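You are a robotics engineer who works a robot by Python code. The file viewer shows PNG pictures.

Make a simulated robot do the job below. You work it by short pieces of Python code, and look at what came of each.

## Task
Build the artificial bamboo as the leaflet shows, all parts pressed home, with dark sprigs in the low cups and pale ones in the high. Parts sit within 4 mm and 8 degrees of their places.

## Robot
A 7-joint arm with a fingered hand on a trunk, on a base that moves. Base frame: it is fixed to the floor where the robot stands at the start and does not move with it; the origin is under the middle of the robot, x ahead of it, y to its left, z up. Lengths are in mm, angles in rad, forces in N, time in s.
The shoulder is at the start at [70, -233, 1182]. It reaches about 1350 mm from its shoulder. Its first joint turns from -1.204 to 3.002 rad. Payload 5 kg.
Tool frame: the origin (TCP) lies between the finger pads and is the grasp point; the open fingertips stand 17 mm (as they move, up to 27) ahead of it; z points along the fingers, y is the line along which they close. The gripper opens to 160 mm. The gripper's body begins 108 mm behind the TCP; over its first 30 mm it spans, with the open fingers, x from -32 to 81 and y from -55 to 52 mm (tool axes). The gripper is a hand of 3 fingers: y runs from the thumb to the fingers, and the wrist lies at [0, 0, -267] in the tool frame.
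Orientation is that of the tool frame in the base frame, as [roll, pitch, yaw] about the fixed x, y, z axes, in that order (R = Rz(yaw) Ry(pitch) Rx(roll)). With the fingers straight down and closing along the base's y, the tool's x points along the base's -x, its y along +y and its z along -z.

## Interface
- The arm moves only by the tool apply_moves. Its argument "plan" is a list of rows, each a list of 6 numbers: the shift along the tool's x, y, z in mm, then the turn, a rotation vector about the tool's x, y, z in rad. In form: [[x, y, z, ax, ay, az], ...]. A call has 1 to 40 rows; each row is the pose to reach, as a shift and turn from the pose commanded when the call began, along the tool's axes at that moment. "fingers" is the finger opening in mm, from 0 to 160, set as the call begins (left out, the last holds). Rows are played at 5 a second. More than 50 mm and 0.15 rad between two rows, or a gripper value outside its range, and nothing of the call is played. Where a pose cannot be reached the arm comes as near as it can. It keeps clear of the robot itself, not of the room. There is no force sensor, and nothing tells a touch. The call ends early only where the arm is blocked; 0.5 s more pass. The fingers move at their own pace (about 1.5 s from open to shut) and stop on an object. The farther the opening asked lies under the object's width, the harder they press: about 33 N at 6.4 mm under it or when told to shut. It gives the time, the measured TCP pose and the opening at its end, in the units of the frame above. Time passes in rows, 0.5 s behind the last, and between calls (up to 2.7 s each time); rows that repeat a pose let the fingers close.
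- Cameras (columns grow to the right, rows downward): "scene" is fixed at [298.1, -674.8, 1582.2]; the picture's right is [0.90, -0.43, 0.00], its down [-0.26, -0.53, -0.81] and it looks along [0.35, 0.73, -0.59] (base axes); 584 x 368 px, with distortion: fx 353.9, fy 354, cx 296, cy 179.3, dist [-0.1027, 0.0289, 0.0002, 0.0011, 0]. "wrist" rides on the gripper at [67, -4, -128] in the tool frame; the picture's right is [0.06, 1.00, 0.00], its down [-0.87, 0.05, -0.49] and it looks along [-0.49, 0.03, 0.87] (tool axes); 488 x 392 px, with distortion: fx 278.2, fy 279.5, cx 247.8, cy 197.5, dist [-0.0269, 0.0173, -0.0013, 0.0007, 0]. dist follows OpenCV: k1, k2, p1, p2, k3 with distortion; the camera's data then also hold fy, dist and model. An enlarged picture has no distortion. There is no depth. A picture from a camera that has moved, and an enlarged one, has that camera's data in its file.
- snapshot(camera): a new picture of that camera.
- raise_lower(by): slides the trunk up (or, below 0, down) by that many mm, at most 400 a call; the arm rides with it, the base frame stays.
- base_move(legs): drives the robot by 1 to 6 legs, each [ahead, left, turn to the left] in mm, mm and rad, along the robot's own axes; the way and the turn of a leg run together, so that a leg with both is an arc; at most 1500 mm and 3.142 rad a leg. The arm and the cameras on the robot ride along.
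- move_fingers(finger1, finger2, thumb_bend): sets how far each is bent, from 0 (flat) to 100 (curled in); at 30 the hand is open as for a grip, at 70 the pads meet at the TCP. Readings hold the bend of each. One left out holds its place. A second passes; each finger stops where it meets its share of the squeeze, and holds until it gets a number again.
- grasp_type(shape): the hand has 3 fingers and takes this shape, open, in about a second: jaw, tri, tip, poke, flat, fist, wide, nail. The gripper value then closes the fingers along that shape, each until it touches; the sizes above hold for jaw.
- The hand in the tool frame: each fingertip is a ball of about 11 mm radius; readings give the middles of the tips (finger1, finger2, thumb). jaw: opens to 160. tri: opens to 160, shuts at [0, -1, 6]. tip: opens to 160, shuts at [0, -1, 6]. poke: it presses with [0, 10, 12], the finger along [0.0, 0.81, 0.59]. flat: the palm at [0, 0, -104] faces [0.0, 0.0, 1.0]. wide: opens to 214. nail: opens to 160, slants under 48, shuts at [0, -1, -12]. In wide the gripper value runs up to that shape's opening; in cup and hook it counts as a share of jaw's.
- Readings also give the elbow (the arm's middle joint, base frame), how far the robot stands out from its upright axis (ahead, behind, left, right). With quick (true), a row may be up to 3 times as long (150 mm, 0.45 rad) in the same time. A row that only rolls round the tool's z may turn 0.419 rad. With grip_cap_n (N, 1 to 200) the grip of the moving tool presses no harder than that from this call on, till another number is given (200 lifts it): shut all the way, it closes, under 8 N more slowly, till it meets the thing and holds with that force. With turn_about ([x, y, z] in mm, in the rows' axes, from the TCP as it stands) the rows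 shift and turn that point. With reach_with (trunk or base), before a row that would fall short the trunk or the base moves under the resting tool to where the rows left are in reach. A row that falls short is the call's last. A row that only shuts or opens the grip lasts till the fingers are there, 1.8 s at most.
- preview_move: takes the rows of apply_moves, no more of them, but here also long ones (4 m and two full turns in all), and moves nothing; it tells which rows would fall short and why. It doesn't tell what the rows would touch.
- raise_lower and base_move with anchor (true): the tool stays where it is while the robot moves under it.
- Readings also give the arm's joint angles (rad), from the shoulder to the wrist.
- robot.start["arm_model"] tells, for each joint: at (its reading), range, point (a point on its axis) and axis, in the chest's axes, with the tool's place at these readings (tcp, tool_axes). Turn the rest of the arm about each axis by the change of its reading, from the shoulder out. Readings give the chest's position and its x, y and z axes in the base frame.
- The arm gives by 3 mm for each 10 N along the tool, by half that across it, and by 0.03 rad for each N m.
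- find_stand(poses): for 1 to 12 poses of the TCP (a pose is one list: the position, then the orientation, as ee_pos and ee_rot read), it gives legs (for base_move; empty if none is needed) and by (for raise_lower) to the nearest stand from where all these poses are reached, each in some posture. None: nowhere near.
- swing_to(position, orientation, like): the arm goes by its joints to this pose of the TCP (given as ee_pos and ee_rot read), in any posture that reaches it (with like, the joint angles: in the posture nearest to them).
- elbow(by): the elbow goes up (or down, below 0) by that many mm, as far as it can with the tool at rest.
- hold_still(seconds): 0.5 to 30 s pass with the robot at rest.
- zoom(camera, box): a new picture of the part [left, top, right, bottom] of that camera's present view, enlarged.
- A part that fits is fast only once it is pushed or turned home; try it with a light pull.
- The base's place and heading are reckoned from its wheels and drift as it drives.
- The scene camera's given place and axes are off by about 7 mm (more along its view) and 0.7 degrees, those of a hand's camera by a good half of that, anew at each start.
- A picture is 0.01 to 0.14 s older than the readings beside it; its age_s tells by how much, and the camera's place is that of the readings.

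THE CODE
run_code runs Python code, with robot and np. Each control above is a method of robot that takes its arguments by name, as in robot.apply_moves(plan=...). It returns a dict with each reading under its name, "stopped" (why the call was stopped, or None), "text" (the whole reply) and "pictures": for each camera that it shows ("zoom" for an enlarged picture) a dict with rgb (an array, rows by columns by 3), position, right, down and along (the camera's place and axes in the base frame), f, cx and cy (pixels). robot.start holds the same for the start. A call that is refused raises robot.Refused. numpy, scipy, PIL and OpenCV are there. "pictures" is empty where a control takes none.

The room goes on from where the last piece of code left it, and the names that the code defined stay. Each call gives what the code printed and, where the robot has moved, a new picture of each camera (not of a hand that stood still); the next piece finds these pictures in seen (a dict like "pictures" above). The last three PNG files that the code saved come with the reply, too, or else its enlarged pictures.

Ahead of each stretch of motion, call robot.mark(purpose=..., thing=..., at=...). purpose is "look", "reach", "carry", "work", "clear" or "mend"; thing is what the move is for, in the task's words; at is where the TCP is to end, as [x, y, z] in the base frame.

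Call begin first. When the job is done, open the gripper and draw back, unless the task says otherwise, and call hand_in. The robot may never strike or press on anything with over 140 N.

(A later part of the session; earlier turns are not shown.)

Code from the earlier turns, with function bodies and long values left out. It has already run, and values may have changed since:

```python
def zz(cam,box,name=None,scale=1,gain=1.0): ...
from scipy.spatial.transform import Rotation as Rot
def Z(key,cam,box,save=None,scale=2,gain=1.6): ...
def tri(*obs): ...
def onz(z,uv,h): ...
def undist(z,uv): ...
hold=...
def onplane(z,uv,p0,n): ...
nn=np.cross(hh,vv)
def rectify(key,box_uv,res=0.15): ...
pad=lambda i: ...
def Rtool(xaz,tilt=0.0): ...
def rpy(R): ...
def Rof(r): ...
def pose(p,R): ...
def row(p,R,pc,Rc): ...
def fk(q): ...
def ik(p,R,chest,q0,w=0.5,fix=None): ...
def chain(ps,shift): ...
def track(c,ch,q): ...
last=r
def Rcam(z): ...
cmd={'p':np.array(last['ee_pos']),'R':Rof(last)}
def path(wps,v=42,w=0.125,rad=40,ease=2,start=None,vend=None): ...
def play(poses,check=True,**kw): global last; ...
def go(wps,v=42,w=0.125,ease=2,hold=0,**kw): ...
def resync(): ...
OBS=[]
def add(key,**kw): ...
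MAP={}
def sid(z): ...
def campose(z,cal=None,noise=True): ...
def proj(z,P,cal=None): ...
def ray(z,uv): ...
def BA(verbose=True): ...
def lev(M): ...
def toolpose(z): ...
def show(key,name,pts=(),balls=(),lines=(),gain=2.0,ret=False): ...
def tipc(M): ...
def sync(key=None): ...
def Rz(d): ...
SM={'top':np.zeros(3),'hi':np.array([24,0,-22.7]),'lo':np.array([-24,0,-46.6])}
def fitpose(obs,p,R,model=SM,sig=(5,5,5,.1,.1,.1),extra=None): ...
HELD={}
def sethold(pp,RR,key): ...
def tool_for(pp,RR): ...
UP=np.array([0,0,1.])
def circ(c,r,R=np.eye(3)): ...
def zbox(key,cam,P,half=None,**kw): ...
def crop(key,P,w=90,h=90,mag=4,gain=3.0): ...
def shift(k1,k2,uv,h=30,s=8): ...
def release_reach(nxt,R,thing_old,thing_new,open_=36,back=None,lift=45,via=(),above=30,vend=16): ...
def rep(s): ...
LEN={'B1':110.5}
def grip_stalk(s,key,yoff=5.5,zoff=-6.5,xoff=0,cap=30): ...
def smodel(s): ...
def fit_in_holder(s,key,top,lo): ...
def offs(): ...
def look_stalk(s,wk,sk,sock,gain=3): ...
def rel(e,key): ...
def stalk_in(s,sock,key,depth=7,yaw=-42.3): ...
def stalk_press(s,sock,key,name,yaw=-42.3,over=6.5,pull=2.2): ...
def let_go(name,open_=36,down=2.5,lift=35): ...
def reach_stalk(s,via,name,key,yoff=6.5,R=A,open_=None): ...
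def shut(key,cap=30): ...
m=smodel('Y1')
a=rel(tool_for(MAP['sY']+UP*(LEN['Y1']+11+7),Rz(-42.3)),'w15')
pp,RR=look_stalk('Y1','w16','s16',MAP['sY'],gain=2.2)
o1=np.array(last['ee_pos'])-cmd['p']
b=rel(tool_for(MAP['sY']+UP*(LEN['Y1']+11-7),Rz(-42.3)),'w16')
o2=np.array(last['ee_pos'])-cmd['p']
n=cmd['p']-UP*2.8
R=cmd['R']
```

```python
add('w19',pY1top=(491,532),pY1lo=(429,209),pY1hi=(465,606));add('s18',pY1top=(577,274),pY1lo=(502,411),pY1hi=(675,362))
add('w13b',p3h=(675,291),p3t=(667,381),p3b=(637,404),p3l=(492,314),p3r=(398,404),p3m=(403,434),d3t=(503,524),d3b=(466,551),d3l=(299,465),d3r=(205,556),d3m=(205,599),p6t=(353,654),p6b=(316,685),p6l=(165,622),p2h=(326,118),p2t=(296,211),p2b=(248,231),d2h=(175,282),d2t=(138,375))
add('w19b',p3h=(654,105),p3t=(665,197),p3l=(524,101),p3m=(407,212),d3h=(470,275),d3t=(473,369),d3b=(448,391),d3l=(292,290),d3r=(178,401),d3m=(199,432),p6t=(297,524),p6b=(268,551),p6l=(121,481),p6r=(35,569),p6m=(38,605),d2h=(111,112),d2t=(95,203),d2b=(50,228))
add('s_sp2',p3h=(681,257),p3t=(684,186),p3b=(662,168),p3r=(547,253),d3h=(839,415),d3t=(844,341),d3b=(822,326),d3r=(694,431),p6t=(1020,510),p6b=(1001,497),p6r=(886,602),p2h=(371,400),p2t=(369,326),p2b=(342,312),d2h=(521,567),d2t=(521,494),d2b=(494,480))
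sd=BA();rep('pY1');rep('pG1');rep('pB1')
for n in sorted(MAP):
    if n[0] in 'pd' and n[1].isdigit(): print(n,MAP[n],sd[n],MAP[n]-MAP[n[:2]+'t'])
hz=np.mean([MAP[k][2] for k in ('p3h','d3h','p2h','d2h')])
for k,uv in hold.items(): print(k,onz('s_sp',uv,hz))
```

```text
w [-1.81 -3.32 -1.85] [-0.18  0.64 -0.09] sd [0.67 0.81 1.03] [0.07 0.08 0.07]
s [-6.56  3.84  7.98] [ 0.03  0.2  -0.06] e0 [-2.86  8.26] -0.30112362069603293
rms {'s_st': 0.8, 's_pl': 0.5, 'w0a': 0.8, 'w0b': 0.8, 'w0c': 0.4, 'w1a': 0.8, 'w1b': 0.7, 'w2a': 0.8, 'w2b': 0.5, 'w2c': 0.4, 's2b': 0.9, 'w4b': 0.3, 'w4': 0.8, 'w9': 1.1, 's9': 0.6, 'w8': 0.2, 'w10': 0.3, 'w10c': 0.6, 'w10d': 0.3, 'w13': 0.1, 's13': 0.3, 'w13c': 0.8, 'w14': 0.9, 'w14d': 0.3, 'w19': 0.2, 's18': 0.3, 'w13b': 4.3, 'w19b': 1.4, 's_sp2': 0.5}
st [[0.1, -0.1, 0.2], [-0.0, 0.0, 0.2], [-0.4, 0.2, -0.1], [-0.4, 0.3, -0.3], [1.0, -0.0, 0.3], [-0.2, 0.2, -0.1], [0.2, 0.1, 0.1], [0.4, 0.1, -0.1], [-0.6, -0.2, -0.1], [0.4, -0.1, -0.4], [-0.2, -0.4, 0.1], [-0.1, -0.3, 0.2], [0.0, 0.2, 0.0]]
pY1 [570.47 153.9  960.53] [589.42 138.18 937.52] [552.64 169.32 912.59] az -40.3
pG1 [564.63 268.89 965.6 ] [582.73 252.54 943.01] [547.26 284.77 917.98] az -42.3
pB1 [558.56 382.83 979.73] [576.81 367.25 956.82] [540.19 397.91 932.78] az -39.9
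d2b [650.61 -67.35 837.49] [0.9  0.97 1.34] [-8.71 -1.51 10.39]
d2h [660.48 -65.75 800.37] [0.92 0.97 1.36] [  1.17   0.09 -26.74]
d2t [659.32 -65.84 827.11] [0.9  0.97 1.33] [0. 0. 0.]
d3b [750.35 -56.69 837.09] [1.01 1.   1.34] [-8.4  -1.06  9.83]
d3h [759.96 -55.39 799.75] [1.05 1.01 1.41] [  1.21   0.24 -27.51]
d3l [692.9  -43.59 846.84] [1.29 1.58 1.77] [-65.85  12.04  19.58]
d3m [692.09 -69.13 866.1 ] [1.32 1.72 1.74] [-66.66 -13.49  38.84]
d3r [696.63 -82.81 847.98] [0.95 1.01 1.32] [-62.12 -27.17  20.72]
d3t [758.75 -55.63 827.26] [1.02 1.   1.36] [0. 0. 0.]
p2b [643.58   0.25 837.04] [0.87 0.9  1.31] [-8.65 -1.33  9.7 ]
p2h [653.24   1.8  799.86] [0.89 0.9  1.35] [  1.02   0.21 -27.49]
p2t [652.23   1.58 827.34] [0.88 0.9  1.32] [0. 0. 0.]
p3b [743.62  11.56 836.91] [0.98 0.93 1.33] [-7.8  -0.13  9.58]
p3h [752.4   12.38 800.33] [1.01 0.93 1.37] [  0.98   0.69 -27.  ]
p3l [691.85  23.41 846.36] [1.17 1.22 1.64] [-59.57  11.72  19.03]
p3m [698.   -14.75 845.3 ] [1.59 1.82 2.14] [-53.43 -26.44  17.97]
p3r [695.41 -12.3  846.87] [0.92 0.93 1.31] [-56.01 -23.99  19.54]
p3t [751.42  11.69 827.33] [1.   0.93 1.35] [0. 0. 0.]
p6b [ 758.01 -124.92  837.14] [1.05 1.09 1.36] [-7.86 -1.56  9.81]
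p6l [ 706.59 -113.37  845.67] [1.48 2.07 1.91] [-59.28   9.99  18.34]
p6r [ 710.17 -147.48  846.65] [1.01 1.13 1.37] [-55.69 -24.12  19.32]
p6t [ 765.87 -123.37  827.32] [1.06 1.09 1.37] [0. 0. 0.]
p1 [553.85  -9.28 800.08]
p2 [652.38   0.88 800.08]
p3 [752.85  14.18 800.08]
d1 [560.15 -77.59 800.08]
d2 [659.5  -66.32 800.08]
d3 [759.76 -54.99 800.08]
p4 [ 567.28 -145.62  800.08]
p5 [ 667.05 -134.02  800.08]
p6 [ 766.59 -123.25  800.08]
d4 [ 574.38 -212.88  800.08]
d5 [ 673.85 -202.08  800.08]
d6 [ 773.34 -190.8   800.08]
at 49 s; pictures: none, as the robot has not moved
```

```python
OBS[:]=[o for o in OBS if o[1]!='p3m']
sd=BA(False)
zt=785.0
print('board corner',tri(('w13b',(859,236)),('w19b',(841,46)),('s_sp2',(707,177))))
for k,uvs in {'w13b':[(975,188),(800,320),(560,520)],'w19b':[(935,5),(770,140),(590,285),(400,450)],'s_sp2':[(590,5),(830,280),(1160,640)],'w0c':[(100,668),(900,668)],'w1b':[(100,408),(850,404)]}.items():
    print(k,[onz(k,uv,zt).round(1).tolist() for uv in uvs])
Z('arm','scene',[170,40,330,200])
def armpts(r=None):
    r=r or last;C=np.array(r['chest axes']).T;c=np.array(r['chest position']);p,R,pts=fk(np.array(r['joint angles']));return pts@C.T+c,C@p+c
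ap,tp=armpts();print(ap,tp,last['ee_pos'],last['elbow'])
show('arm','a.png',pts=list(ap[3:]),balls=[(ap[3],70),(ap[4],45),(ap[5],40),(ap[6],30)],gain=3)
```

```text
board corner (array([782.92,  47.9 , 788.21]), array([0.21, 0.27, 0.16]))
w13b [[794.9, 77.7, 785.0], [797.6, 11.6, 785.0], [807.6, -95.9, 785.0]]
w19b [[793.0, 70.4, 785.0], [796.6, 14.7, 785.0], [800.2, -50.5, 785.0], [808.0, -129.4, 785.0]]
s_sp2 [[792.5, 130.4, 785.0], [794.1, 0.6, 785.0], [799.4, -143.7, 785.0]]
w0c [[791.7, 72.7, 785.0], [771.1, 449.9, 785.0]]
w1b [[773.9, 425.9, 785.0], [759.3, 649.2, 785.0]]
[[ -32.12  119.15 1180.85]
 [ -32.31   31.15 1180.45]
 [  77.74  -64.78 1264.54]
 [ 359.96 -261.05 1459.01]
 [ 478.62  130.28 1340.16]
 [ 515.64  134.01 1253.57]
 [ 524.57  137.01 1199.38]] [559.24 148.38 990.84] [562.6, 148.9, 988.0] [357.6, -255.0, 1460.6]
at 49 s; pictures: a.png
```

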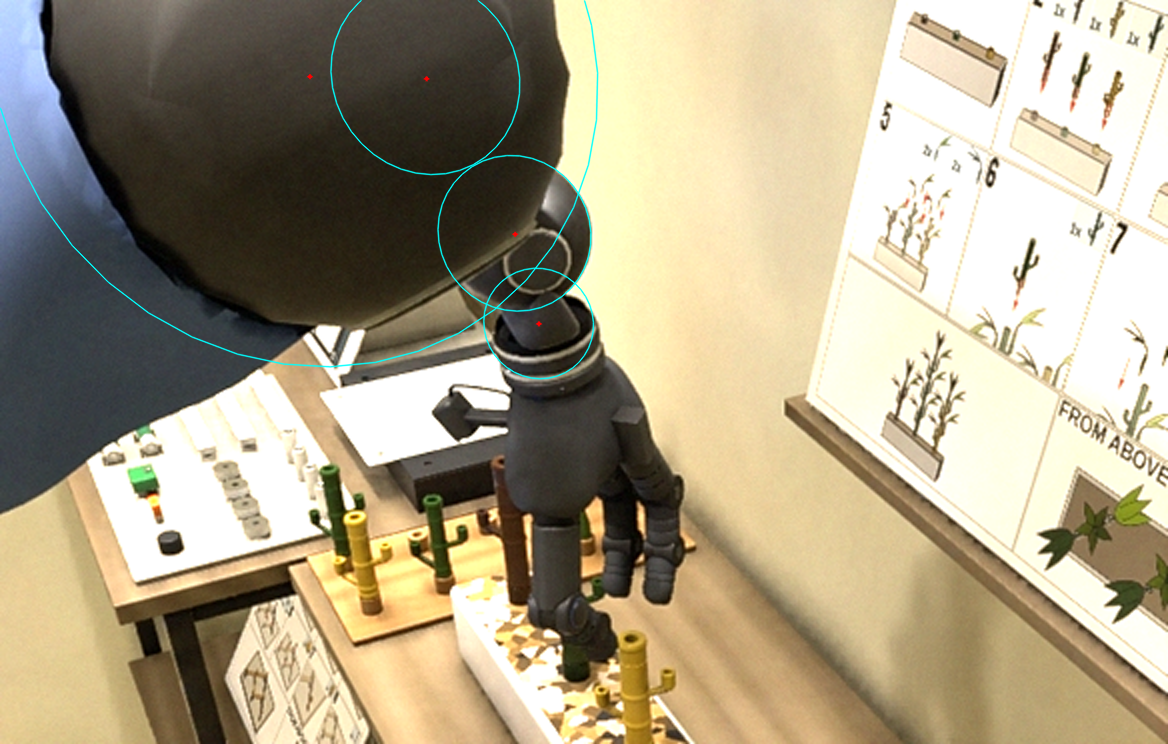

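```python
th=np.arctan(0.056);nW=np.array([np.cos(th),np.sin(th),0]);pW=np.array([797,0,0.])
pb=onplane('s_shelf',(898,440),pW,nW);print('shelf back',pb,'front R',onz('s_shelf',(462,642),pb[2]),'front L',onz('s_shelf2',(313,397),pb[2]),'bottom',onplane('s_shelf',(886,476),pW,nW))
l0=onz('s_shelf',(362,488),pb[2]);print('leaflet',l0,onz('s_shelf2',(327,397),pb[2]),onplane('s_shelf2',(407,43),l0,nn),onplane('s_shelf2',(860,181),l0,nn))
def intool(key,tkey,uv,x):
    tp,tR=toolpose(tkey);P=onplane(key,uv,tp+tR[:,0]*x,tR[:,0]);return (tR.T@(P-tp)).round(1)
print('gap47: f2 distal',intool('s2b','w2c',(678,328),-26),'f2 mid',intool('s2b','w2c',(685,168),-28),'th distal',intool('s2b','w2c',(477,453),-13),'th mid',intool('s2b','w2c',(425,347),-20))
print('shut: f2 distal',intool('s4','w4',(610,155),-26),'th distal',intool('s4','w4',(487,243),-13),'th mid',intool('s4','w4',(432,188),-20))
print('shut wrist: f1 distal',intool('w3','w3',(863,308),26),'th distal',intool('w3','w3',(112,457),13))
print('gap47 wrist: f2 distal',intool('w2c','w2c',(965,517),-4),'th distal',intool('w2c','w2c',(5,340),13))
```

```text
shelf back [ 816.27 -344.14 1130.57] front R [ 690.59 -351.41 1130.57] front L [ 665.7   114.17 1130.57] bottom [ 816.29 -344.44 1120.66]
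leaflet [ 703.18 -306.79 1130.57] [ 677.27  108.64 1130.57] [ 743.17  106.16 1421.44] [ 772.47 -301.76 1419.74]
gap47: f2 distal [-26.   52.8 -13.5] f2 mid [-28.   63.3 -55.2] th distal [-13.  -42.4 -18.8] th mid [-20.  -73.6 -62.7]
shut: f2 distal [-26.   32.3 -14.3] th distal [-13.  -25.4 -17.9] th mid [-20.  -64.5 -59.8]
shut wrist: f1 distal [ 26.   33.4 -11.3] th distal [ 13.  -25.4 -19.4]
gap47 wrist: f2 distal [ -4.   49.7 -14.4] th distal [ 13.  -43.2 -19.8]
at 49 s; pictures: none, as the robot has not moved
```

```python
def seg(a,b,ra,rb,n=5):
    s=np.linspace(0,1,n)[:,None];return np.hstack([np.array(a)*(1-s)+np.array(b)*s,ra*(1-s)+rb*s])
def handspheres(y1,y2,yt):
    H={}
    for nm,x,y in (('f1',15,y1),('f2',-15,y2)):
        t=(x,y,5.5);d=(x,y+19-max(0,y-35)*.2,-13.5);m=(x,52+.35*y,-55);b=(x,35,-104)
        H[nm]=np.vstack([seg(t,d,10,12.5),seg(d,m,12.5,15,6),seg(m,b,15,17)])
    t=(0,yt,4.5);d=(0,yt-11,-19);m=(0,-60+.4*yt,-61)
    H['th']=np.vstack([seg(t,d,10.5,14),seg(d,m,14,21,6),seg(m,(0,-35,-115),20,20)])
    H['palm']=np.vstack([seg((0,-22,-137),(0,22,-137),36,36,3),seg((0,0,-165),(0,0,-267),36,42,6)])
    H['cam']=seg((35,-4,-138),(68,-4,-135),12,20,3)
    return H
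def sprigspheres(dark):
    k=1.1 if dark else 1.0;S=[seg((0,0,-10),(0,0,0),5.5,5.5,3),seg((0,0,3),(0,0,26),3.5,3,8),seg((1,0,30),(8.5,0,37),1.5,1.5,3)]
    for tip in ((59*k,18.5*k,46.5),(59*k,-18.5*k,46.5),(62*k,0,63)):
        s=np.linspace(.08,1,10)[:,None];S.append(np.hstack([np.array((8.5,0,37))*(1-s)+np.array(tip)*s+UP*3*np.sin(np.pi*s),.7+6.5*np.sin(np.pi*s**.8)]))
    return np.vstack(S)
def crownspheres():
    S=[seg((0,0,3),(0,0,22),5.5,3,6)]
    for a in np.radians(np.arange(5)*72):
        s=np.linspace(.08,1,10)[:,None];S.append(np.hstack([np.array((0,0,24))*(1-s)+np.array((28*np.cos(a),28*np.sin(a),86))*s,.7+5*np.sin(np.pi*s**.9)]))
    return np.vstack(S)
def stalkspheres(L,r):
    return np.vstack([seg((0,0,-L),(0,0,-r*.6),r,r+.6,16),seg((24,0,-34),(24,0,-26),4.8,4.8,3),seg((-24,0,-58),(-24,0,-50),4.8,4.8,3),seg((8,0,-46),(24,0,-35),2.5,2.5,4),seg((-8,0,-70),(-24,0,-59),2.5,2.5,4)])
def placed(S,p,R): return np.hstack([S[:,:3]@R.T+p,S[:,3:]])
HOLD={k:onz('s_sp',uv,800.1) for k,uv in hold.items()}
LA=186.5
OBJ={k:placed(sprigspheres(k[0]=='d'),HOLD[k],Rz(LA)) for k in HOLD}
RAD={'B1':8.9,'G1':8.9,'Y1':9.1,'G2':7.7,'Y2':7.8,'G3':6.6}
for s in ('B1','G1','Y1'): OBJ[s]=placed(stalkspheres(LEN[s]+14,RAD[s]),MAP['p'+s+'top'],Rz(-41))
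for s in ('G2','Y2','G3'): OBJ[s]=placed(stalkspheres(LEN[s]+14,RAD[s]),MAP[s+'top'],Rz(-42.5))
def boxd(P,c,ax,half):
    q=np.abs((P-c)@ax)-half;return np.linalg.norm(np.maximum(q,0),axis=1)+np.minimum(q.max(1),0)
Rt=Rz(3.1)
lfv=np.array([743.2,106.2,1421.4])-np.array([677.3,108.6,1130.6]);lfl=np.linalg.norm(lfv);lfv/=lfl;lfh=Rt[:,1];lfn=np.cross(lfh,lfv)
ENV={'wall':lambda P:(pW-P)@nW,'table':lambda P:boxd(P,np.array([610,100,700.]),Rt,np.array([190,560,88.5])),
 'shelf':lambda P:boxd(P,np.array([741,-115,1125.6]),Rt,np.array([63,233.5,5])),
 'leaflet':lambda P:boxd(P,np.array([724,-98.5,1276.]),np.column_stack([lfn,lfh,lfv]),np.array([2,208,lfl/2])),
 'planter':lambda P:boxd(P,np.array([564.7,269.2,820.]),Rt,np.array([45,163,35])),
 'next table':lambda P:boxd(P,np.array([500,1000,740.]),Rt,np.array([250,345,100]))}
def clear(p,R,ys,skip=(),held=None,arm=None,n=4):
    H={k:placed(v,np.array(p,float),R) for k,v in handspheres(*ys).items()}
    if held is not None: H['held']=placed(held,np.array(p,float),R)
    if arm is not None: H['arm']=np.vstack([seg(arm[5],arm[4],42,50,4),seg(arm[4],arm[3],50,68,12),seg(arm[3],arm[1],68,75,10)])
    out=[]
    for h,S in H.items():
        for e,f in ENV.items(): out.append((float((f(S[:,:3])-S[:,3]).min()),h,e))
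        for o,T in OBJ.items():
            if o in skip: continue
            out.append((float((np.linalg.norm(S[:,None,:3]-T[None,:,:3],axis=2)-S[:,3:]-T[None,:,3]).min()),h,o))
    return [(round(d,1),h,e) for d,h,e in sorted(out)[:n]]
def pinch(base,L,lean,opt=1,dev=19,hgrip=15,c=None):
    """tool pose for a two-finger pinch on an upright stem; opt 1: finger1, opt 2: finger2"""
    sg=1 if opt==1 else -1
    R=Rtool(L-sg*dev);u=R@np.array([sg*.625,.78,0]);w=R@np.array([.78,-sg*.625,0])
    R=Rot.from_rotvec(np.cross(UP,w)*np.radians(lean)).as_matrix()@R
    c=np.array([sg*7.5,-1.5,4.2]) if c is None else c
    return np.array(base)+UP*hgrip-R@c,R
CH=np.array(last['chest position']);Q=np.array(last['joint angles'])
for opt in (1,2):
  print('opt',opt)
  for k,lean,skip in (('d1',0,('p1','p2','p3','d2','d3')),('p2',10,('p3',)),('d2',10,('p1','p2','p3','d3')),('p3',25,()),('d3',25,('p1','p2','p3')),('p6',27,('p1','p2','p3','d1','d2','d3')),('d6',28,('p1','p2','p3','d1','d2','d3','p4','p5','p6'))):
    p,R=pinch(HOLD[k],LA,lean,opt)
    q,e,pts=ik(p,R,CH,np.array([1.95,.95,-2.05,1.95,-1.1,0,.9]),w=2)
    ys=(20,35,-22) if opt==1 else (40,20,-22)
    print(k,lean,q,clear(p,R,ys,skip=skip+(k,),arm=pts),'own',[c for c in clear(p,R,ys,skip=[o for o in OBJ if o!=k],n=40) if c[2]==k][:2])
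```

```text
opt 1
d1 0 [ 1.94  0.93 -2.1   2.02 -1.28  0.11  1.26] [(2.2, 'th', 'p4'), (15.3, 'f1', 'table'), (15.3, 'f2', 'table'), (15.8, 'th', 'table')] own [(8.1, 'th', 'd1'), (9.5, 'f1', 'd1')]
p2 10 [ 1.88  0.82 -2.03  1.92 -1.14  0.02  1.29] [(-7.1, 'th', 'd2'), (14.6, 'th', 'table'), (16.1, 'arm', 'shelf'), (16.6, 'f1', 'table')] own [(8.0, 'th', 'p2'), (9.6, 'f1', 'p2')]
d2 10 [ 1.89  0.91 -2.05  1.88 -1.15  0.04  1.17] [(-8.4, 'th', 'p5'), (13.1, 'arm', 'shelf'), (14.6, 'th', 'table'), (16.6, 'f1', 'table')] own [(8.0, 'th', 'd2'), (9.6, 'f1', 'd2')]
p3 25 [ 1.81  0.85 -1.99  1.83 -0.92 -0.12  1.17] [(-22.3, 'th', 'd3'), (-12.4, 'arm', 'shelf'), (1.1, 'arm', 'leaflet'), (4.7, 'f2', 'wall')] own [(7.8, 'th', 'p3'), (9.5, 'f1', 'p3')]
d3 25 [ 1.82  0.93 -2.01  1.79 -0.9  -0.07  1.06] [(-22.7, 'th', 'p6'), (-12.7, 'arm', 'shelf'), (0.3, 'arm', 'leaflet'), (1.7, 'f2', 'wall')] own [(7.8, 'th', 'd3'), (9.5, 'f1', 'd3')]
p6 27 [ 1.83  1.02 -2.03  1.75 -0.86 -0.03  0.94] [(-24.8, 'th', 'd6'), (-4.0, 'arm', 'shelf'), (-0.8, 'f2', 'wall'), (9.1, 'arm', 'leaflet')] own [(7.8, 'th', 'p6'), (9.5, 'f1', 'p6')]
d6 28 [ 1.84  1.08 -2.05  1.68 -0.83  0.03  0.83] [(-3.5, 'f2', 'wall'), (0.2, 'arm', 'shelf'), (12.6, 'th', 'table'), (12.9, 'arm', 'leaflet')] own [(7.8, 'th', 'd6'), (9.5, 'f1', 'd6')]
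opt 2
d1 0 [ 1.98  0.94 -2.13  2.06 -1.26  0.1   0.62] [(7.1, 'th', 'p5'), (13.4, 'th', 'p4'), (15.3, 'f1', 'table'), (15.3, 'f2', 'table')] own [(8.1, 'th', 'd1'), (9.5, 'f2', 'd1')]
p2 10 [ 1.93  0.76 -2.11  1.97 -1.18 -0.04  0.72] [(7.8, 'f1', 'table'), (11.8, 'th', 'd2'), (14.0, 'f2', 'table'), (14.2, 'th', 'd3')] own [(8.1, 'th', 'p2'), (9.4, 'f2', 'p2')]
d2 10 [ 1.95  0.85 -2.13  1.94 -1.18 -0.03  0.59] [(7.8, 'f1', 'table'), (11.5, 'th', 'p5'), (14.0, 'f2', 'table'), (17.0, 'th', 'table')] own [(8.1, 'th', 'd2'), (9.4, 'f2', 'd2')]
p3 25 [ 1.9   0.68 -2.13  1.88 -1.09 -0.29  0.71] [(-3.0, 'f1', 'table'), (-2.3, 'arm', 'shelf'), (11.0, 'th', 'd3'), (12.0, 'arm', 'leaflet')] own [(7.3, 'th', 'p3'), (9.0, 'f2', 'p3')]
d3 25 [ 1.91  0.78 -2.15  1.86 -1.05 -0.28  0.58] [(-3.8, 'arm', 'shelf'), (-3.0, 'f1', 'table'), (9.9, 'th', 'p6'), (10.1, 'arm', 'leaflet')] own [(7.9, 'th', 'd3'), (9.0, 'f2', 'd3')]
p6 27 [ 1.92  0.88 -2.18  1.84 -1.   -0.3   0.45] [(-4.3, 'f1', 'table'), (3.8, 'arm', 'shelf'), (9.6, 'th', 'd6'), (12.0, 'f2', 'table')] own [(6.6, 'th', 'p6'), (9.0, 'f2', 'p6')]
d6 28 [ 1.94  0.97 -2.2   1.8  -0.95 -0.29  0.32] [(-5.0, 'f1', 'table'), (8.3, 'arm', 'shelf'), (11.9, 'f2', 'table'), (19.1, 'th', 'table')] own [(6.7, 'th', 'd6'), (9.0, 'f2', 'd6')]
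at 49 s; pictures: none, as the robot has not moved
```

```python
CUP={s+k:MAP['p'+s+k].copy() for s in ('B1','G1','Y1') for k in ('hi','lo')}
TOP={s:MAP['p'+s+'top'].copy() for s in ('B1','G1','Y1')}
for s,b in (('G2','G1'),('G3','G2'),('Y2','Y1')):
    TOP[s]=TOP[b]+UP*LEN[s]
    for k in ('hi','lo'): CUP[s+k]=TOP[s]+Rz(-42)@SM[k]
PLAN=[('d6','B1lo',32),('d5','G1lo',30),('d4','Y1lo',30),('p6','B1hi',32),('p5','G1hi',30),('p4','Y1hi',8),('d3','G2lo',32),('d1','Y2lo',30),('p3','G2hi',32),('p1','Y2hi',8),('d2','G3lo',30),('p2','G3hi',30)]
OBJ0=dict(OBJ)
for k,cup,lean in PLAN:
    if cup=='G2lo':
        for s in ('G2','Y2'): OBJ[s]=placed(stalkspheres(LEN[s],RAD[s]),TOP[s],Rz(-42))
    if cup=='G3lo': OBJ['G3']=placed(stalkspheres(LEN['G3'],RAD['G3']),TOP['G3'],Rz(-42))
    p,R=pinch(HOLD[k],LA,lean);q,e,pts=ik(p,R,CH,np.array([1.95,.95,-2.05,1.95,-1.1,0,.9]),w=2)
    print(k,'pick',round(e),q[4:],clear(p,R,(21,21,-22),skip=(k,),arm=pts,n=3),'f2=36:',[c for c in clear(p,R,(21,36,-22),skip=(k,),n=30) if c[1]=='f2'][:1])
    L=138 if k[0]=='d' else 318
    p,R=pinch(CUP[cup],L,lean);q,e,pts=ik(p,R,CH,np.array([2.15,.4,-2,2,-1.2,.3,2.6 if k[0]=='d' else -.6]),w=2)
    print('   ',cup,round(e),q,clear(p,R,(21,38,-22),skip=(k,),arm=pts,n=4))
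    OBJ[k]=placed(sprigspheres(k[0]=='d'),CUP[cup],Rz(L))
OBJ=dict(OBJ0)
```

```text
d6 pick 0 [-0.76  0.    0.81] [(0.3, 'f2', 'wall'), (7.5, 'f1', 'p6'), (12.2, 'th', 'table')] f2=36: [(-2.4, 'f2', 'wall')]
    B1lo 17 [ 2.08 -0.03 -1.87  2.   -1.47 -0.02  3.  ] [(8.1, 'f2', 'B1'), (11.0, 'th', 'B1'), (13.5, 'f1', 'B1'), (78.4, 'th', 'planter')]
d5 pick 0 [-0.84 -0.06  0.83] [(8.2, 'f1', 'p5'), (12.4, 'th', 'table'), (18.0, 'f2', 'p6')] f2=36: [(8.4, 'f2', 'p6')]
    G1lo 6 [ 2.05  0.18 -1.9   2.17 -1.47 -0.1   3.  ] [(9.7, 'f2', 'G1'), (9.7, 'th', 'G1'), (14.3, 'f1', 'G1'), (31.5, 'f1', 'B1')]
d4 pick 0 [-0.91 -0.12  0.81] [(7.9, 'f1', 'p4'), (12.4, 'th', 'table'), (18.0, 'f2', 'p5')] f2=36: [(8.4, 'f2', 'p5')]
    Y1lo 0 [ 2.18  0.34 -2.1   2.3  -1.3  -0.17  2.94] [(8.8, 'f2', 'Y1'), (10.1, 'th', 'Y1'), (13.6, 'f1', 'Y1'), (36.6, 'f1', 'G1')]
p6 pick 0 [-0.77 -0.08  0.91] [(3.3, 'f2', 'wall'), (8.6, 'f1', 'd3'), (12.2, 'th', 'table')] f2=36: [(0.5, 'f2', 'wall')]
    B1hi 0 [ 1.95  0.22 -1.93  1.54 -1.21  0.93 -0.71] [(10.6, 'th', 'B1'), (13.9, 'f1', 'B1'), (14.1, 'f2', 'B1'), (28.5, 'f1', 'd5')]
p5 pick 0 [-0.84 -0.14  0.95] [(8.8, 'f1', 'd2'), (12.4, 'th', 'table'), (13.1, 'f2', 'd3')] f2=36: [(3.1, 'f2', 'd3')]
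    G1hi 0 [ 1.99  0.38 -2.    1.65 -1.23  0.89 -0.81] [(10.3, 'th', 'G1'), (14.3, 'f2', 'G1'), (14.6, 'f1', 'G1'), (24.0, 'f1', 'd4')]
p4 pick 0 [-1.22  0.02  1.11] [(0.2, 'f2', 'd2'), (11.9, 'f1', 'd1'), (14.8, 'th', 'table')] f2=36: [(-11.2, 'f2', 'd2')]
    Y1hi 0 [ 2.11  0.54 -2.06  1.91 -1.22  0.51 -0.75] [(10.8, 'f2', 'Y1'), (12.6, 'th', 'Y1'), (13.7, 'f1', 'Y1'), (20.7, 'th', 'p5')]
d3 pick 0 [-0.78 -0.15  1.02] [(6.3, 'f2', 'wall'), (8.6, 'f1', 'p3'), (12.2, 'th', 'table')] f2=36: [(3.5, 'f2', 'wall')]
    G2lo 0 [ 2.3   0.15 -1.96  2.19 -1.35  0.05  3.  ] [(10.2, 'f2', 'G2'), (10.6, 'th', 'G2'), (15.7, 'f1', 'G2'), (34.2, 'f1', 'p6')]
d1 pick 0 [-0.89 -0.29  1.09] [(0.8, 'f2', 'd2'), (8.0, 'f1', 'p1'), (12.4, 'th', 'table')] f2=36: [(2.4, 'f2', 'd2')]
    Y2lo 0 [ 2.29  0.38 -2.03  2.29 -1.33 -0.02  2.88] [(10.6, 'f2', 'Y2'), (10.7, 'th', 'Y2'), (15.6, 'f1', 'Y2'), (33.3, 'f1', 'G2')]
p3 pick 0 [-0.8  -0.22  1.13] [(9.3, 'f2', 'wall'), (12.2, 'th', 'table'), (18.8, 'arm', 'shelf')] f2=36: [(6.6, 'f2', 'wall')]
    G2hi 0 [ 2.09  0.36 -2.01  1.6  -1.31  1.04 -0.88] [(10.5, 'th', 'G2'), (15.5, 'f2', 'G2'), (15.5, 'f1', 'G2'), (27.5, 'f1', 'd1')]
p1 pick 0 [-1.18 -0.02  1.41] [(4.4, 'f2', 'p2'), (14.8, 'th', 'table'), (16.5, 'f1', 'table')] f2=36: [(13.8, 'f2', 'p2')]
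    Y2hi 0 [ 2.2   0.54 -2.02  1.88 -1.29  0.62 -0.79] [(12.4, 'th', 'Y2'), (13.2, 'f2', 'Y2'), (15.1, 'f1', 'Y2'), (20.5, 'th', 'p3')]
d2 pick 0 [-0.85 -0.22  1.07] [(7.8, 'f1', 'p2'), (12.4, 'th', 'table'), (19.6, 'f1', 'table')] f2=36: [(31.5, 'f2', 'p2')]
    G3lo 0 [ 2.39  0.2  -1.91  2.14 -1.36  0.19  2.89] [(10.7, 'th', 'G3'), (11.8, 'f2', 'G3'), (16.8, 'f1', 'G3'), (36.2, 'th', 'd3')]
p2 pick 0 [-0.86 -0.28  1.2 ] [(12.4, 'th', 'table'), (19.6, 'f1', 'table'), (31.3, 'f2', 'table')] f2=36: [(36.0, 'f2', 'table')]
    G3hi 0 [ 2.2   0.33 -2.02  1.56 -1.38  1.12 -0.94] [(10.7, 'th', 'G3'), (15.9, 'f2', 'G3'), (16.6, 'f1', 'G3'), (32.8, 'f2', 'd2')]
at 49 s; pictures: none, as the robot has not moved
```

```python
def pathclear(poses,ys,skip=(),held=None,n=3,armq=None):
    best={};q=armq
    for p,R in poses:
        pts=None
        if q is not None: q,e,pts=ik(p,R,CH,q,w=2)
        for d,h,e in clear(p,R,ys,skip,held,pts,n=12):
            if d<best.get((h,e),1e9): best[(h,e)]=d
    return sorted([(d,)+k for k,d in best.items()])[:n]
for k in ('d4','d5'):
  for g in (10,16,22):
    ys=(11+g/2,11+g/2,-12-g/2)
    for ap_ in (0,15,30):
        p,R=pinch(HOLD[k],LA,30);w=Rz(LA+20)[:,0];d=UP*np.cos(np.radians(ap_))+w*np.sin(np.radians(ap_))
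        print(k,g,ap_,pathclear([(p+d*s,R) for s in range(0,81,8)],ys,n=4))
for cup in ('B1lo','G1lo','Y1lo'):
  for dev in (19,25):
    ch=[([500,60,1030],pinch(CUP[cup],160,30,dev=dev)[1]),pinch(CUP[cup]+UP*60,138,30,dev=dev),pinch(CUP[cup],138,30,dev=dev)]
    print(cup,dev,robot.preview_move(plan=[row(p,R,cmd['p'],cmd['R']) for p,R in ch])['text'].split('\n')[0][:200])
```

```text
d4 10 0 [(1.4, 'f2', 'd5'), (3.3, 'th', 'd4'), (5.8, 'f1', 'd4'), (9.2, 'f1', 'p4')]
d4 10 15 [(1.8, 'f1', 'd4'), (1.9, 'f2', 'd5'), (3.3, 'th', 'd4'), (9.2, 'f1', 'p4')]
d4 10 30 [(-5.3, 'f1', 'd4'), (1.9, 'f2', 'd5'), (3.3, 'th', 'd4'), (9.2, 'f1', 'p4')]
d4 16 0 [(0.9, 'f2', 'd5'), (6.0, 'th', 'd4'), (8.4, 'f1', 'p4'), (8.6, 'f1', 'd4')]
d4 16 15 [(1.2, 'f2', 'd5'), (4.6, 'f1', 'd4'), (6.0, 'th', 'd4'), (8.4, 'f1', 'p4')]
d4 16 30 [(-2.6, 'f1', 'd4'), (1.2, 'f2', 'd5'), (5.4, 'th', 'd4'), (8.4, 'f1', 'p4')]
d4 22 0 [(0.1, 'f2', 'd5'), (7.6, 'f1', 'p4'), (8.6, 'th', 'd4'), (11.4, 'f1', 'd4')]
d4 22 15 [(1.0, 'f2', 'd5'), (7.4, 'f1', 'd4'), (7.6, 'f1', 'p4'), (8.6, 'th', 'd4')]
d4 22 30 [(0.2, 'f1', 'd4'), (1.0, 'f2', 'd5'), (7.3, 'th', 'd4'), (7.6, 'f1', 'p4')]
d5 10 0 [(1.1, 'f2', 'd6'), (3.3, 'th', 'd5'), (5.8, 'f1', 'd5'), (9.6, 'f1', 'p5')]
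d5 10 15 [(1.8, 'f1', 'd5'), (2.0, 'f2', 'd6'), (3.3, 'th', 'd5'), (9.6, 'f1', 'p5')]
d5 10 30 [(-5.3, 'f1', 'd5'), (2.0, 'f2', 'd6'), (3.3, 'th', 'd5'), (9.6, 'f1', 'p5')]
d5 16 0 [(1.0, 'f2', 'd6'), (6.0, 'th', 'd5'), (8.6, 'f1', 'd5'), (8.7, 'f1', 'p5')]
d5 16 15 [(1.2, 'f2', 'd6'), (4.6, 'f1', 'd5'), (6.0, 'th', 'd5'), (8.7, 'f1', 'p5')]
d5 16 30 [(-2.6, 'f1', 'd5'), (1.2, 'f2', 'd6'), (5.4, 'th', 'd5'), (8.7, 'f1', 'p5')]
d5 22 0 [(0.3, 'f2', 'd6'), (8.0, 'f1', 'p5'), (8.6, 'th', 'd5'), (11.4, 'f1', 'd5')]
d5 22 15 [(1.0, 'f2', 'd6'), (7.4, 'f1', 'd5'), (8.0, 'f1', 'p5'), (8.6, 'th', 'd5')]
d5 22 30 [(0.2, 'f1', 'd5'), (1.0, 'f2', 'd6'), (7.3, 'th', 'd5'), (8.0, 'f1', 'p5')]
B1lo 19 would fall short: row 3 (row 3: joint 5, 7 at its end (1 is at the shoulder); short by 51.0 mm and 0.017 rad; the last pose is in reach with the trunk moved by -100.0 mm; with reach_with the robot loo
B1lo 25 would fall short: row 2, 3 (row 2: joint 5, 7 at its end (1 is at the shoulder); short by 95.0 mm and 0.105 rad; the last pose is in reach with the trunk moved by 100.0 mm; with reach_with the robot l
G1lo 19 every row is in reach
G1lo 25 would fall short: row 2, 3 (row 2: joint 5, 7 at its end (1 is at the shoulder); short by 34.0 mm and 0.07 rad; the last pose is in reach with the trunk moved by 100.0 mm; with reach_with the robot lo
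Y1lo 19 every row is in reach
Y1lo 25 every row is in reach
at 49 s; pictures: scene, wrist
```

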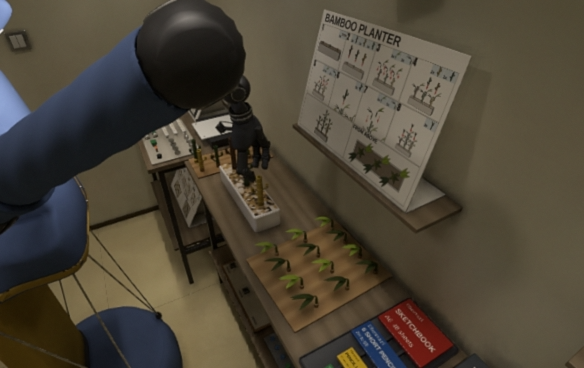

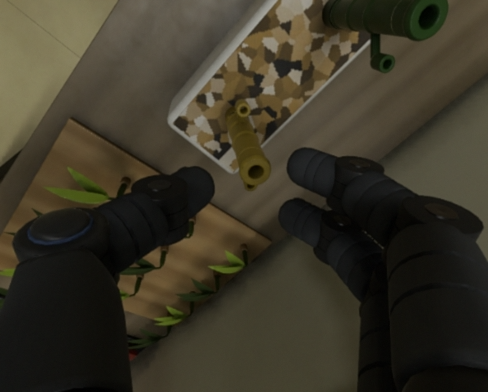

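```python
PLAN=[('d6','B1lo',32),('d5','G1lo',30),('d4','Y1lo',30),('p6','B1hi',32),('p5','G1hi',30),('p4','Y1hi',8),('d3','G2lo',32),('d2','Y2lo',30),('p3','G2hi',32),('p2','Y2hi',12),('d1','G3lo',30),('p1','G3hi',30)]
def sprigchain(k,cup,lean,dev=19):
    L=138 if k[0]=='d' else 318;a=pinch(HOLD[k],LA,lean,dev=dev);b=pinch(CUP[cup],L,lean,dev=dev)
    mid=pinch([0,0,0],(LA+L)/2,lean,dev=dev)[1]
    return [(a[0]+[-60,0,70],a[1]),a,(np.array([560,a[0][1],930]),a[1]),(np.array([520,30,b[0][2]+40]),mid),(b[0]+UP*60,b[1]),b]
for dz in (0,80,150,220,-100):
    print('dz',dz)
    for k,cup,lean in PLAN:
        t=robot.preview_move(plan=[row(p-UP*dz,R,cmd['p'],cmd['R']) for p,R in sprigchain(k,cup,lean)])['text'].split('\n')[0]
        if not t.startswith('every'): print('  ',k,cup,t[:130])
for dz in (0,150):
  p,R=pinch(CUP['B1lo'],138,30)
  for q2 in np.arange(-.4,.21,.1):
    q,e,pts=ik(p,R,CH+UP*dz,np.array([2.15,q2,-2,2,-1.2,.3,2.6]),w=.05,fix=(1,q2));print(dz,q,round(e,1),pts[3].round())
```

```text
dz 0
   d6 B1lo would fall short: row 5, 6 (row 5: joint 5, 7 at its end (1 is at the shoulder); short by 23.0 mm and 0.035 rad; the last pose is 
dz 80
   d6 B1lo would fall short: row 5, 6 (row 5: joint 5, 7 at its end (1 is at the shoulder); short by 80.0 mm and 0.105 rad; the last pose is 
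   d5 G1lo would fall short: row 5, 6 (row 5: joint 5, 7 at its end (1 is at the shoulder); short by 11.0 mm and 0.017 rad; the last pose is 
   d3 G2lo would fall short: row 6 (row 6: joint 5, 7 at its end (1 is at the shoulder); short by 41.0 mm and 0.017 rad; the last pose is in 
dz 150
   d6 B1lo would fall short: row 5, 6 (row 5: joint 5, 7 at its end (1 is at the shoulder); short by 113.0 mm and 0.14 rad; another posture o
   d5 G1lo would fall short: row 5, 6 (row 5: joint 5, 7 at its end (1 is at the shoulder); short by 29.0 mm and 0.052 rad; the last pose is 
   d3 G2lo would fall short: row 5, 6 (row 5: joint 5, 7 at its end (1 is at the shoulder); short by 21.0 mm and 0.052 rad; the last pose is 
dz 220
   d6 B1lo would fall short: row 5, 6 (row 5: joint 5, 7 at its end (1 is at the shoulder); short by 114.0 mm and 0.14 rad; another posture o
   d5 G1lo would fall short: row 5, 6 (row 5: joint 5, 7 at its end (1 is at the shoulder); short by 32.0 mm and 0.052 rad; the last pose is 
   d3 G2lo would fall short: row 5, 6 (row 5: joint 5, 7 at its end (1 is at the shoulder); short by 42.0 mm and 0.07 rad; the last pose is i
   d1 G3lo would fall short: row 6 (row 6: joint 5, 7 at its end (1 is at the shoulder); short by 60.0 mm and 0.017 rad; the last pose is in 
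dz -100
0 [ 2.52 -0.31 -2.31  1.97 -0.81  0.29  3.  ] 52.4 [ 295.  227. 1596.]
0 [ 2.43 -0.23 -2.22  1.98 -0.95  0.23  3.  ] 40.6 [ 335.  189. 1578.]
0 [ 2.33 -0.15 -2.11  1.98 -1.12  0.16  3.  ] 29.1 [ 380.  149. 1546.]
0 [ 2.18 -0.07 -1.96  1.99 -1.33  0.06  3.  ] 18.0 [ 433.  107. 1489.]
0 [ 2.07 -0.01 -1.85  2.01 -1.47 -0.01  3.  ] 12.2 [ 466.   73. 1442.]
0 [ 2.04  0.04 -1.82  2.04 -1.47 -0.04  3.  ] 21.3 [ 472.   46. 1431.]
0 [ 2.02  0.09 -1.8   2.06 -1.47 -0.07  3.  ] 34.8 [ 478.   19. 1420.]
150 [ 2.18 -0.31 -2.31  1.92 -0.96  0.04  3.  ] 55.8 [ 415.  226. 1612.]
150 [ 2.09 -0.23 -2.22  1.92 -1.1  -0.03  3.  ] 44.6 [ 448.  188. 1581.]
150 [ 1.98 -0.15 -2.11  1.93 -1.26 -0.11  3.  ] 33.9 [ 480.  148. 1535.]
150 [ 1.83 -0.07 -1.96  1.93 -1.47 -0.22  3.  ] 24.1 [ 510.  106. 1463.]
150 [ 1.81 -0.02 -1.93  1.96 -1.47 -0.26  3.  ] 23.2 [ 516.   78. 1453.]
150 [ 1.79  0.03 -1.9   1.99 -1.47 -0.3   3.  ] 30.7 [ 520.   51. 1441.]
150 [ 1.76  0.08 -1.88  2.02 -1.47 -0.33  3.  ] 42.2 [ 523.   24. 1429.]
at 49 s; pictures: scene, wrist
```

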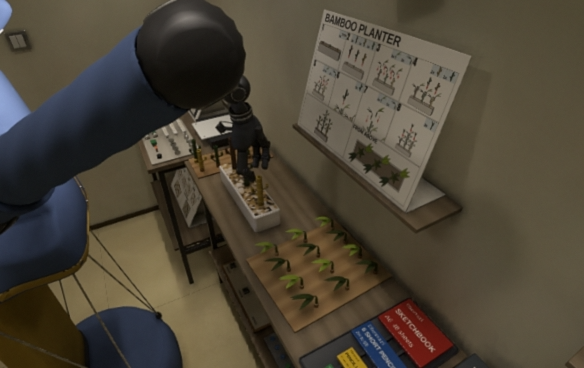

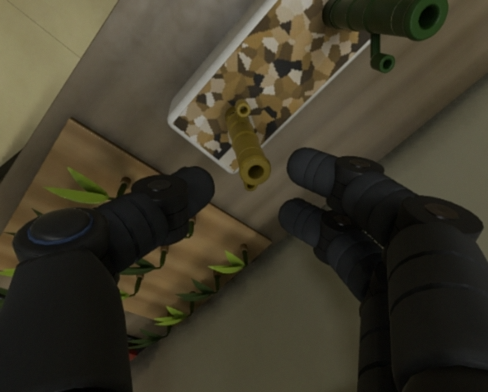

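```python
SC=campose('s18')[0]
def losclear(P,pts):
    S=np.vstack([seg(pts[5],pts[4],42,48,4),seg(pts[4],pts[3],48,65,12),seg(pts[3],pts[1],65,72,12)])
    d=(P-SC)/np.linalg.norm(P-SC);v=S[:,:3]-SC;return float((np.linalg.norm(v-np.outer(v@d,d),axis=1)-S[:,3]).min())
for dz in (0,-60,-100):
    print('dz',dz);q=Q.copy();ch=CH+UP*dz
    for k,cup,lean in PLAN[:7]+PLAN[9:]:
        c=sprigchain(k,cup,lean);s=''
        for i,(p,R) in enumerate(c):
            q,e,pts=ik(p,R,ch,.5*q+.5*np.r_[q[:4],-1.1,q[5:]],w=2)
            if i==1: s+=f"{k} los {losclear(HOLD[k],pts):.0f} {[x for x in clear(p,R,(21,21,-22),arm=pts,n=60) if x[1]=='arm'][:1]} "
        print('  ',s,cup,'e',round(e),q,'el',pts[3].round(),'los',round(losclear(CUP[cup],pts)))
for lean in (10,15,20,25):
    p,R=pinch(CUP['B1lo'],138,lean);q,e,pts=ik(p,R,CH,np.array([2.15,0,-2,2,-1.2,.3,2.6]),w=2);print(lean,q,e)
```

```text
dz 0
   d6 los 34 [(21.5, 'arm', 'shelf')]  B1lo e 17 [ 2.08 -0.03 -1.87  2.   -1.47 -0.02  3.  ] el [ 461.   86. 1448.] los 171
   d5 los 37 [(101.0, 'arm', 'shelf')]  G1lo e 6 [ 2.05  0.18 -1.9   2.17 -1.47 -0.1   3.  ] el [ 468.  -32. 1432.] los 153
   d4 los 42 [(160.0, 'arm', 'd4')]  Y1lo e 0 [ 2.12  0.36 -2.04  2.3  -1.38 -0.18  2.93] el [ 433. -137. 1451.] los 159
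   p6 los 49 [(21.6, 'arm', 'shelf')]  B1hi e 0 [ 2.09  0.18 -2.15  1.59 -0.87  1.04 -0.53] el [ 462.  -37. 1442.] los 123
   p5 los 53 [(102.5, 'arm', 'shelf')]  G1hi e 0 [ 2.12  0.32 -2.22  1.68 -0.94  0.99 -0.69] el [ 442. -118. 1447.] los 132
   p4 los 71 [(100.3, 'arm', 'shelf')]  Y1hi e 0 [ 2.27  0.46 -2.3   1.94 -0.97  0.59 -0.68] el [ 379. -191. 1495.] los 171
   d3 los 55 [(20.7, 'arm', 'shelf')]  G2lo e 0 [ 2.3   0.15 -1.97  2.19 -1.34  0.05  3.  ] el [ 395.  -16. 1546.] los 212
   p2 los 71 [(27.0, 'arm', 'shelf')]  Y2hi e 0 [ 2.38  0.43 -2.34  1.87 -0.97  0.79 -0.73] el [ 345. -180. 1542.] los 196
   d1 los 72 [(157.2, 'arm', 'p4')]  G3lo e 0 [ 2.49  0.16 -2.03  2.14 -1.21  0.23  2.91] el [ 318.  -24. 1619.] los 224
   p1 los 59 [(155.3, 'arm', 'd1')]  G3hi e 0 [ 2.4   0.25 -2.37  1.64 -0.78  1.28 -0.6 ] el [ 359.  -81. 1571.] los 198
dz -60
   d6 los 34 [(22.8, 'arm', 'shelf')]  B1lo e 8 [ 2.18 -0.02 -1.84  2.01 -1.47  0.07  3.  ] el [ 432.   80. 1437.] los 163
   d5 los 37 [(101.4, 'arm', 'shelf')]  G1lo e 0 [ 2.25  0.15 -1.97  2.18 -1.34  0.02  3.  ] el [ 413.  -21. 1462.] los 183
   d4 los 42 [(160.0, 'arm', 'd4')]  Y1lo e 0 [ 2.26  0.37 -2.04  2.3  -1.33 -0.06  2.89] el [ 392. -141. 1450.] los 159
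   p6 los 49 [(23.8, 'arm', 'shelf')]  B1hi e 0 [ 2.19  0.17 -2.19  1.59 -0.81  1.14 -0.49] el [ 436.  -32. 1428.] los 118
   p5 los 53 [(103.7, 'arm', 'shelf')]  G1hi e 0 [ 2.24  0.3  -2.28  1.68 -0.87  1.09 -0.65] el [ 412. -105. 1440.] los 136
   p4 los 84 [(101.9, 'arm', 'shelf')]  Y1hi e 0 [ 2.4   0.42 -2.37  1.92 -0.91  0.7  -0.67] el [ 343. -172. 1489.] los 187
   d3 los 62 [(23.6, 'arm', 'shelf')]  G2lo e 0 [ 2.44  0.15 -2.    2.17 -1.26  0.17  2.95] el [ 339.  -19. 1542.] los 219
   p2 los 85 [(29.5, 'arm', 'shelf')]  Y2hi e 0 [ 2.5   0.38 -2.41  1.85 -0.91  0.91 -0.73] el [ 307. -155. 1531.] los 200
   d1 los 74 [(157.2, 'arm', 'p4')]  G3lo e 0 [ 2.61  0.16 -2.05  2.1  -1.17  0.34  2.85] el [ 267.  -27. 1595.] los 224
   p1 los 71 [(155.3, 'arm', 'd1')]  G3hi e 0 [ 2.49  0.21 -2.43  1.61 -0.69  1.39 -0.56] el [ 325.  -63. 1547.] los 196
dz -100
   d6 los 34 [(23.9, 'arm', 'shelf')]  B1lo e 0 [ 2.26 -0.02 -1.83  2.01 -1.45  0.13  3.  ] el [ 406.   76. 1432.] los 164
   d5 los 37 [(101.4, 'arm', 'shelf')]  G1lo e 0 [ 2.32  0.17 -1.96  2.17 -1.32  0.1   2.96] el [ 387.  -28. 1453.] los 179
   d4 los 42 [(160.0, 'arm', 'd4')]  Y1lo e 0 [ 2.33  0.38 -2.03  2.29 -1.32  0.02  2.86] el [ 365. -147. 1439.] los 155
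   p6 los 49 [(25.4, 'arm', 'shelf')]  B1hi e 0 [ 2.25  0.16 -2.21  1.57 -0.78  1.2  -0.47] el [ 417.  -28. 1415.] los 116
   p5 los 53 [(104.1, 'arm', 'shelf')]  G1hi e 0 [ 2.31  0.27 -2.33  1.67 -0.82  1.17 -0.62] el [ 390.  -95. 1432.] los 142
   p4 los 95 [(101.9, 'arm', 'shelf')]  Y1hi e 0 [ 2.48  0.39 -2.41  1.91 -0.87  0.78 -0.67] el [ 316. -157. 1482.] los 190
   d3 los 62 [(26.0, 'arm', 'shelf')]  G2lo e 0 [ 2.52  0.16 -2.    2.14 -1.24  0.24  2.9 ] el [ 306.  -24. 1528.] los 219
   p2 los 93 [(31.2, 'arm', 'shelf')]  Y2hi e 0 [ 2.57  0.34 -2.46  1.82 -0.87  1.   -0.73] el [ 280. -136. 1519.] los 200
   d1 los 74 [(157.2, 'arm', 'p4')]  G3lo e 0 [ 2.66  0.17 -2.05  2.06 -1.17  0.41  2.8 ] el [ 239.  -31. 1571.] los 224
   p1 los 79 [(155.3, 'arm', 'd1')]  G3hi e 0 [ 2.54  0.19 -2.46  1.58 -0.63  1.46 -0.53] el [ 304.  -52. 1526.] los 188
10 [ 2.14  0.08 -1.95  1.93 -1.18  0.28  2.87] 0.004510849568263185
15 [ 2.16  0.05 -1.96  1.96 -1.2   0.22  2.92] 0.006063449770615133
20 [ 2.18  0.01 -1.97  1.99 -1.22  0.16  2.97] 0.007844012206238758
25 [ 2.09  0.01 -1.86  2.   -1.41  0.04  3.  ] 0.06068019612907997
at 49 s; pictures: none, as the robot has not moved
```

```python
for dz in (-120,-170):
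  ch=CH+UP*dz
  for dev,lean in ((19,31),(25,33),(25,38),(30,38),(12,30)):
    p,R=pinch(HOLD['d6'],LA,lean,dev=dev);q,e,pts=ik(p,R,ch,np.array([2.15,1.05,-2.05,1.7,-.8,.1,.8]),w=2)
    a=[[c for c in clear(p,R,(y,y,-y-1),skip=('d6',),arm=pts,n=60) if c[2] in ('wall','shelf','p6','table')][:4] for y in (19,31)]
    p,R=pinch(CUP['B1lo'],138,lean,dev=dev);q,e,pts=ik(p,R,ch,np.array([2.3,0,-1.8,2,-1.45,.1,2.6]),w=2)
    t=robot.preview_move(plan=[row(p-UP*dz,R,cmd['p'],cmd['R']) for p,R in sprigchain('d6','B1lo',lean,dev)])['text'][:12]
    print(dz,dev,lean,a[0],a[1][:1],'\n     place',q[4:],round(e),t,clear(p,R,(20,31,-21),n=3))
```

```text
-120 19 31 [(0.4, 'f2', 'wall'), (8.2, 'f1', 'p6'), (12.9, 'th', 'table'), (18.6, 'arm', 'shelf')] [(-1.8, 'f2', 'wall')] 
     place [-1.47  0.16  2.97] 0 every row is [(1.6, 'f2', 'B1'), (10.5, 'th', 'B1'), (13.0, 'f1', 'B1')]
-120 25 33 [(-0.2, 'f2', 'wall'), (9.2, 'f1', 'p6'), (12.7, 'th', 'table'), (19.3, 'f1', 'table')] [(-3.5, 'f2', 'wall')] 
     place [-1.47  0.22  3.  ] 14 would fall s [(-1.1, 'f2', 'B1'), (10.3, 'th', 'B1'), (11.3, 'f1', 'B1')]
-120 25 38 [(1.2, 'f2', 'wall'), (8.0, 'f1', 'p6'), (12.3, 'th', 'table'), (19.9, 'f1', 'table')] [(-1.7, 'f2', 'wall')] 
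     place [-1.47  0.2   3.  ] 25 would fall s [(-1.6, 'f2', 'B1'), (10.0, 'th', 'B1'), (11.5, 'f1', 'B1')]
-120 30 38 [(0.5, 'f2', 'wall'), (9.2, 'f1', 'p6'), (12.3, 'th', 'table'), (19.9, 'f1', 'table')] [(-3.4, 'f2', 'wall')] 
     place [-1.47  0.28  3.  ] 37 would fall s [(-3.6, 'f2', 'B1'), (9.9, 'f1', 'B1'), (10.0, 'th', 'B1')]
-120 12 30 [(1.9, 'f2', 'wall'), (7.2, 'f1', 'p6'), (7.4, 'arm', 'shelf'), (13.0, 'th', 'table')] [(0.9, 'f2', 'wall')] 
     place [-1.44  0.12  2.86] 0 every row is [(4.6, 'f2', 'B1'), (9.1, 'th', 'B1'), (15.0, 'f1', 'B1')]
-170 19 31 [(0.4, 'f2', 'wall'), (8.2, 'f1', 'p6'), (12.9, 'th', 'table'), (19.1, 'f1', 'table')] [(-1.8, 'f2', 'wall')] 
     place [-1.47  0.23  2.91] 0 every row is [(1.6, 'f2', 'B1'), (10.5, 'th', 'B1'), (13.0, 'f1', 'B1')]
-170 25 33 [(-0.2, 'f2', 'wall'), (9.2, 'f1', 'p6'), (12.7, 'th', 'table'), (19.3, 'f1', 'table')] [(-3.5, 'f2', 'wall')] 
     place [-1.47  0.27  3.  ] 1 every row is [(-1.1, 'f2', 'B1'), (10.3, 'th', 'B1'), (11.3, 'f1', 'B1')]
-170 25 38 [(1.2, 'f2', 'wall'), (8.0, 'f1', 'p6'), (12.3, 'th', 'table'), (19.9, 'f1', 'table')] [(-1.7, 'f2', 'wall')] 
     place [-1.47  0.25  3.  ] 11 would fall s [(-1.6, 'f2', 'B1'), (10.0, 'th', 'B1'), (11.5, 'f1', 'B1')]
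-170 30 38 [(0.5, 'f2', 'wall'), (9.2, 'f1', 'p6'), (12.3, 'th', 'table'), (19.9, 'f1', 'table')] [(-3.4, 'f2', 'wall')] 
     place [-1.47  0.33  3.  ] 22 would fall s [(-3.6, 'f2', 'B1'), (9.9, 'f1', 'B1'), (10.0, 'th', 'B1')]
-170 12 30 [(1.9, 'f2', 'wall'), (7.2, 'f1', 'p6'), (8.7, 'arm', 'shelf'), (13.0, 'th', 'table')] [(0.9, 'f2', 'wall')] 
     place [-1.46  0.19  2.81] 0 every row is [(4.6, 'f2', 'B1'), (9.1, 'th', 'B1'), (15.0, 'f1', 'B1')]
at 49 s; pictures: scene, wrist
```

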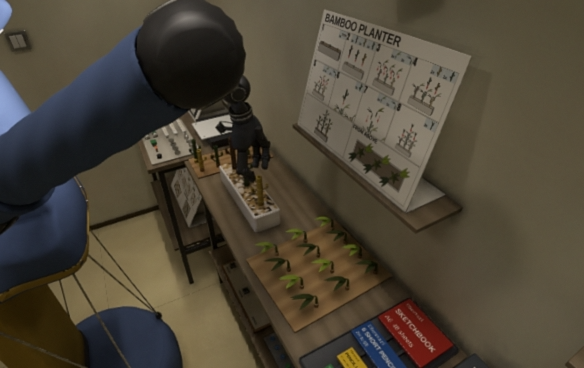

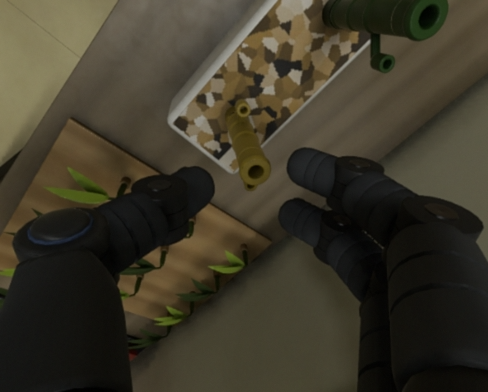

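```python
DEV=12
ch=CH-UP*120;CH0=CH.copy();CH=ch
p,R=pinch(HOLD['d6'],LA,35,dev=DEV);print(p)
Lv=Rz(LA)[:,0]
for a in (15,25,35):
  for az in (0,15,27):
    d=UP*np.cos(np.radians(a))+Rz(LA+az)[:,0]*np.sin(np.radians(a))
    print(a,az,pathclear([(p+d*s,R) for s in range(0,101,10)],(31,31,-32),n=5,armq=np.array([2.15,1.05,-2.05,1.7,-.8,.1,.8])))
```

```text
[ 777.92 -192.01  822.43]
15 0 [(1.8, 'f1', 'p6'), (2.4, 'f2', 'wall'), (5.7, 'palm', 'shelf'), (8.3, 'th', 'table'), (13.2, 'th', 'd6')]
15 15 [(1.8, 'f1', 'p6'), (2.4, 'f2', 'wall'), (4.5, 'palm', 'shelf'), (8.3, 'th', 'table'), (13.1, 'arm', 'shelf')]
15 27 [(1.8, 'f1', 'p6'), (2.4, 'f2', 'wall'), (2.5, 'palm', 'shelf'), (8.3, 'th', 'table'), (11.6, 'arm', 'shelf')]
25 0 [(1.8, 'f1', 'p6'), (2.4, 'f2', 'wall'), (8.3, 'th', 'table'), (9.5, 'th', 'd6'), (12.5, 'f1', 'd6')]
25 15 [(1.8, 'f1', 'p6'), (2.4, 'f2', 'wall'), (8.3, 'th', 'table'), (9.9, 'f1', 'd6'), (13.9, 'th', 'd6')]
25 27 [(1.8, 'f1', 'p6'), (2.4, 'f2', 'wall'), (8.2, 'f1', 'd6'), (8.3, 'th', 'table'), (15.3, 'th', 'd6')]
35 0 [(1.7, 'f1', 'p6'), (2.4, 'f2', 'wall'), (5.6, 'th', 'd6'), (8.3, 'th', 'table'), (10.0, 'f1', 'd6')]
35 15 [(1.8, 'f1', 'p6'), (2.4, 'f2', 'wall'), (5.6, 'f1', 'd6'), (8.3, 'th', 'table'), (12.7, 'th', 'd6')]
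35 27 [(1.8, 'f1', 'p6'), (2.4, 'f2', 'wall'), (2.7, 'f1', 'd6'), (8.3, 'th', 'table'), (15.3, 'th', 'd6')]
at 49 s; pictures: none, as the robot has not moved
```

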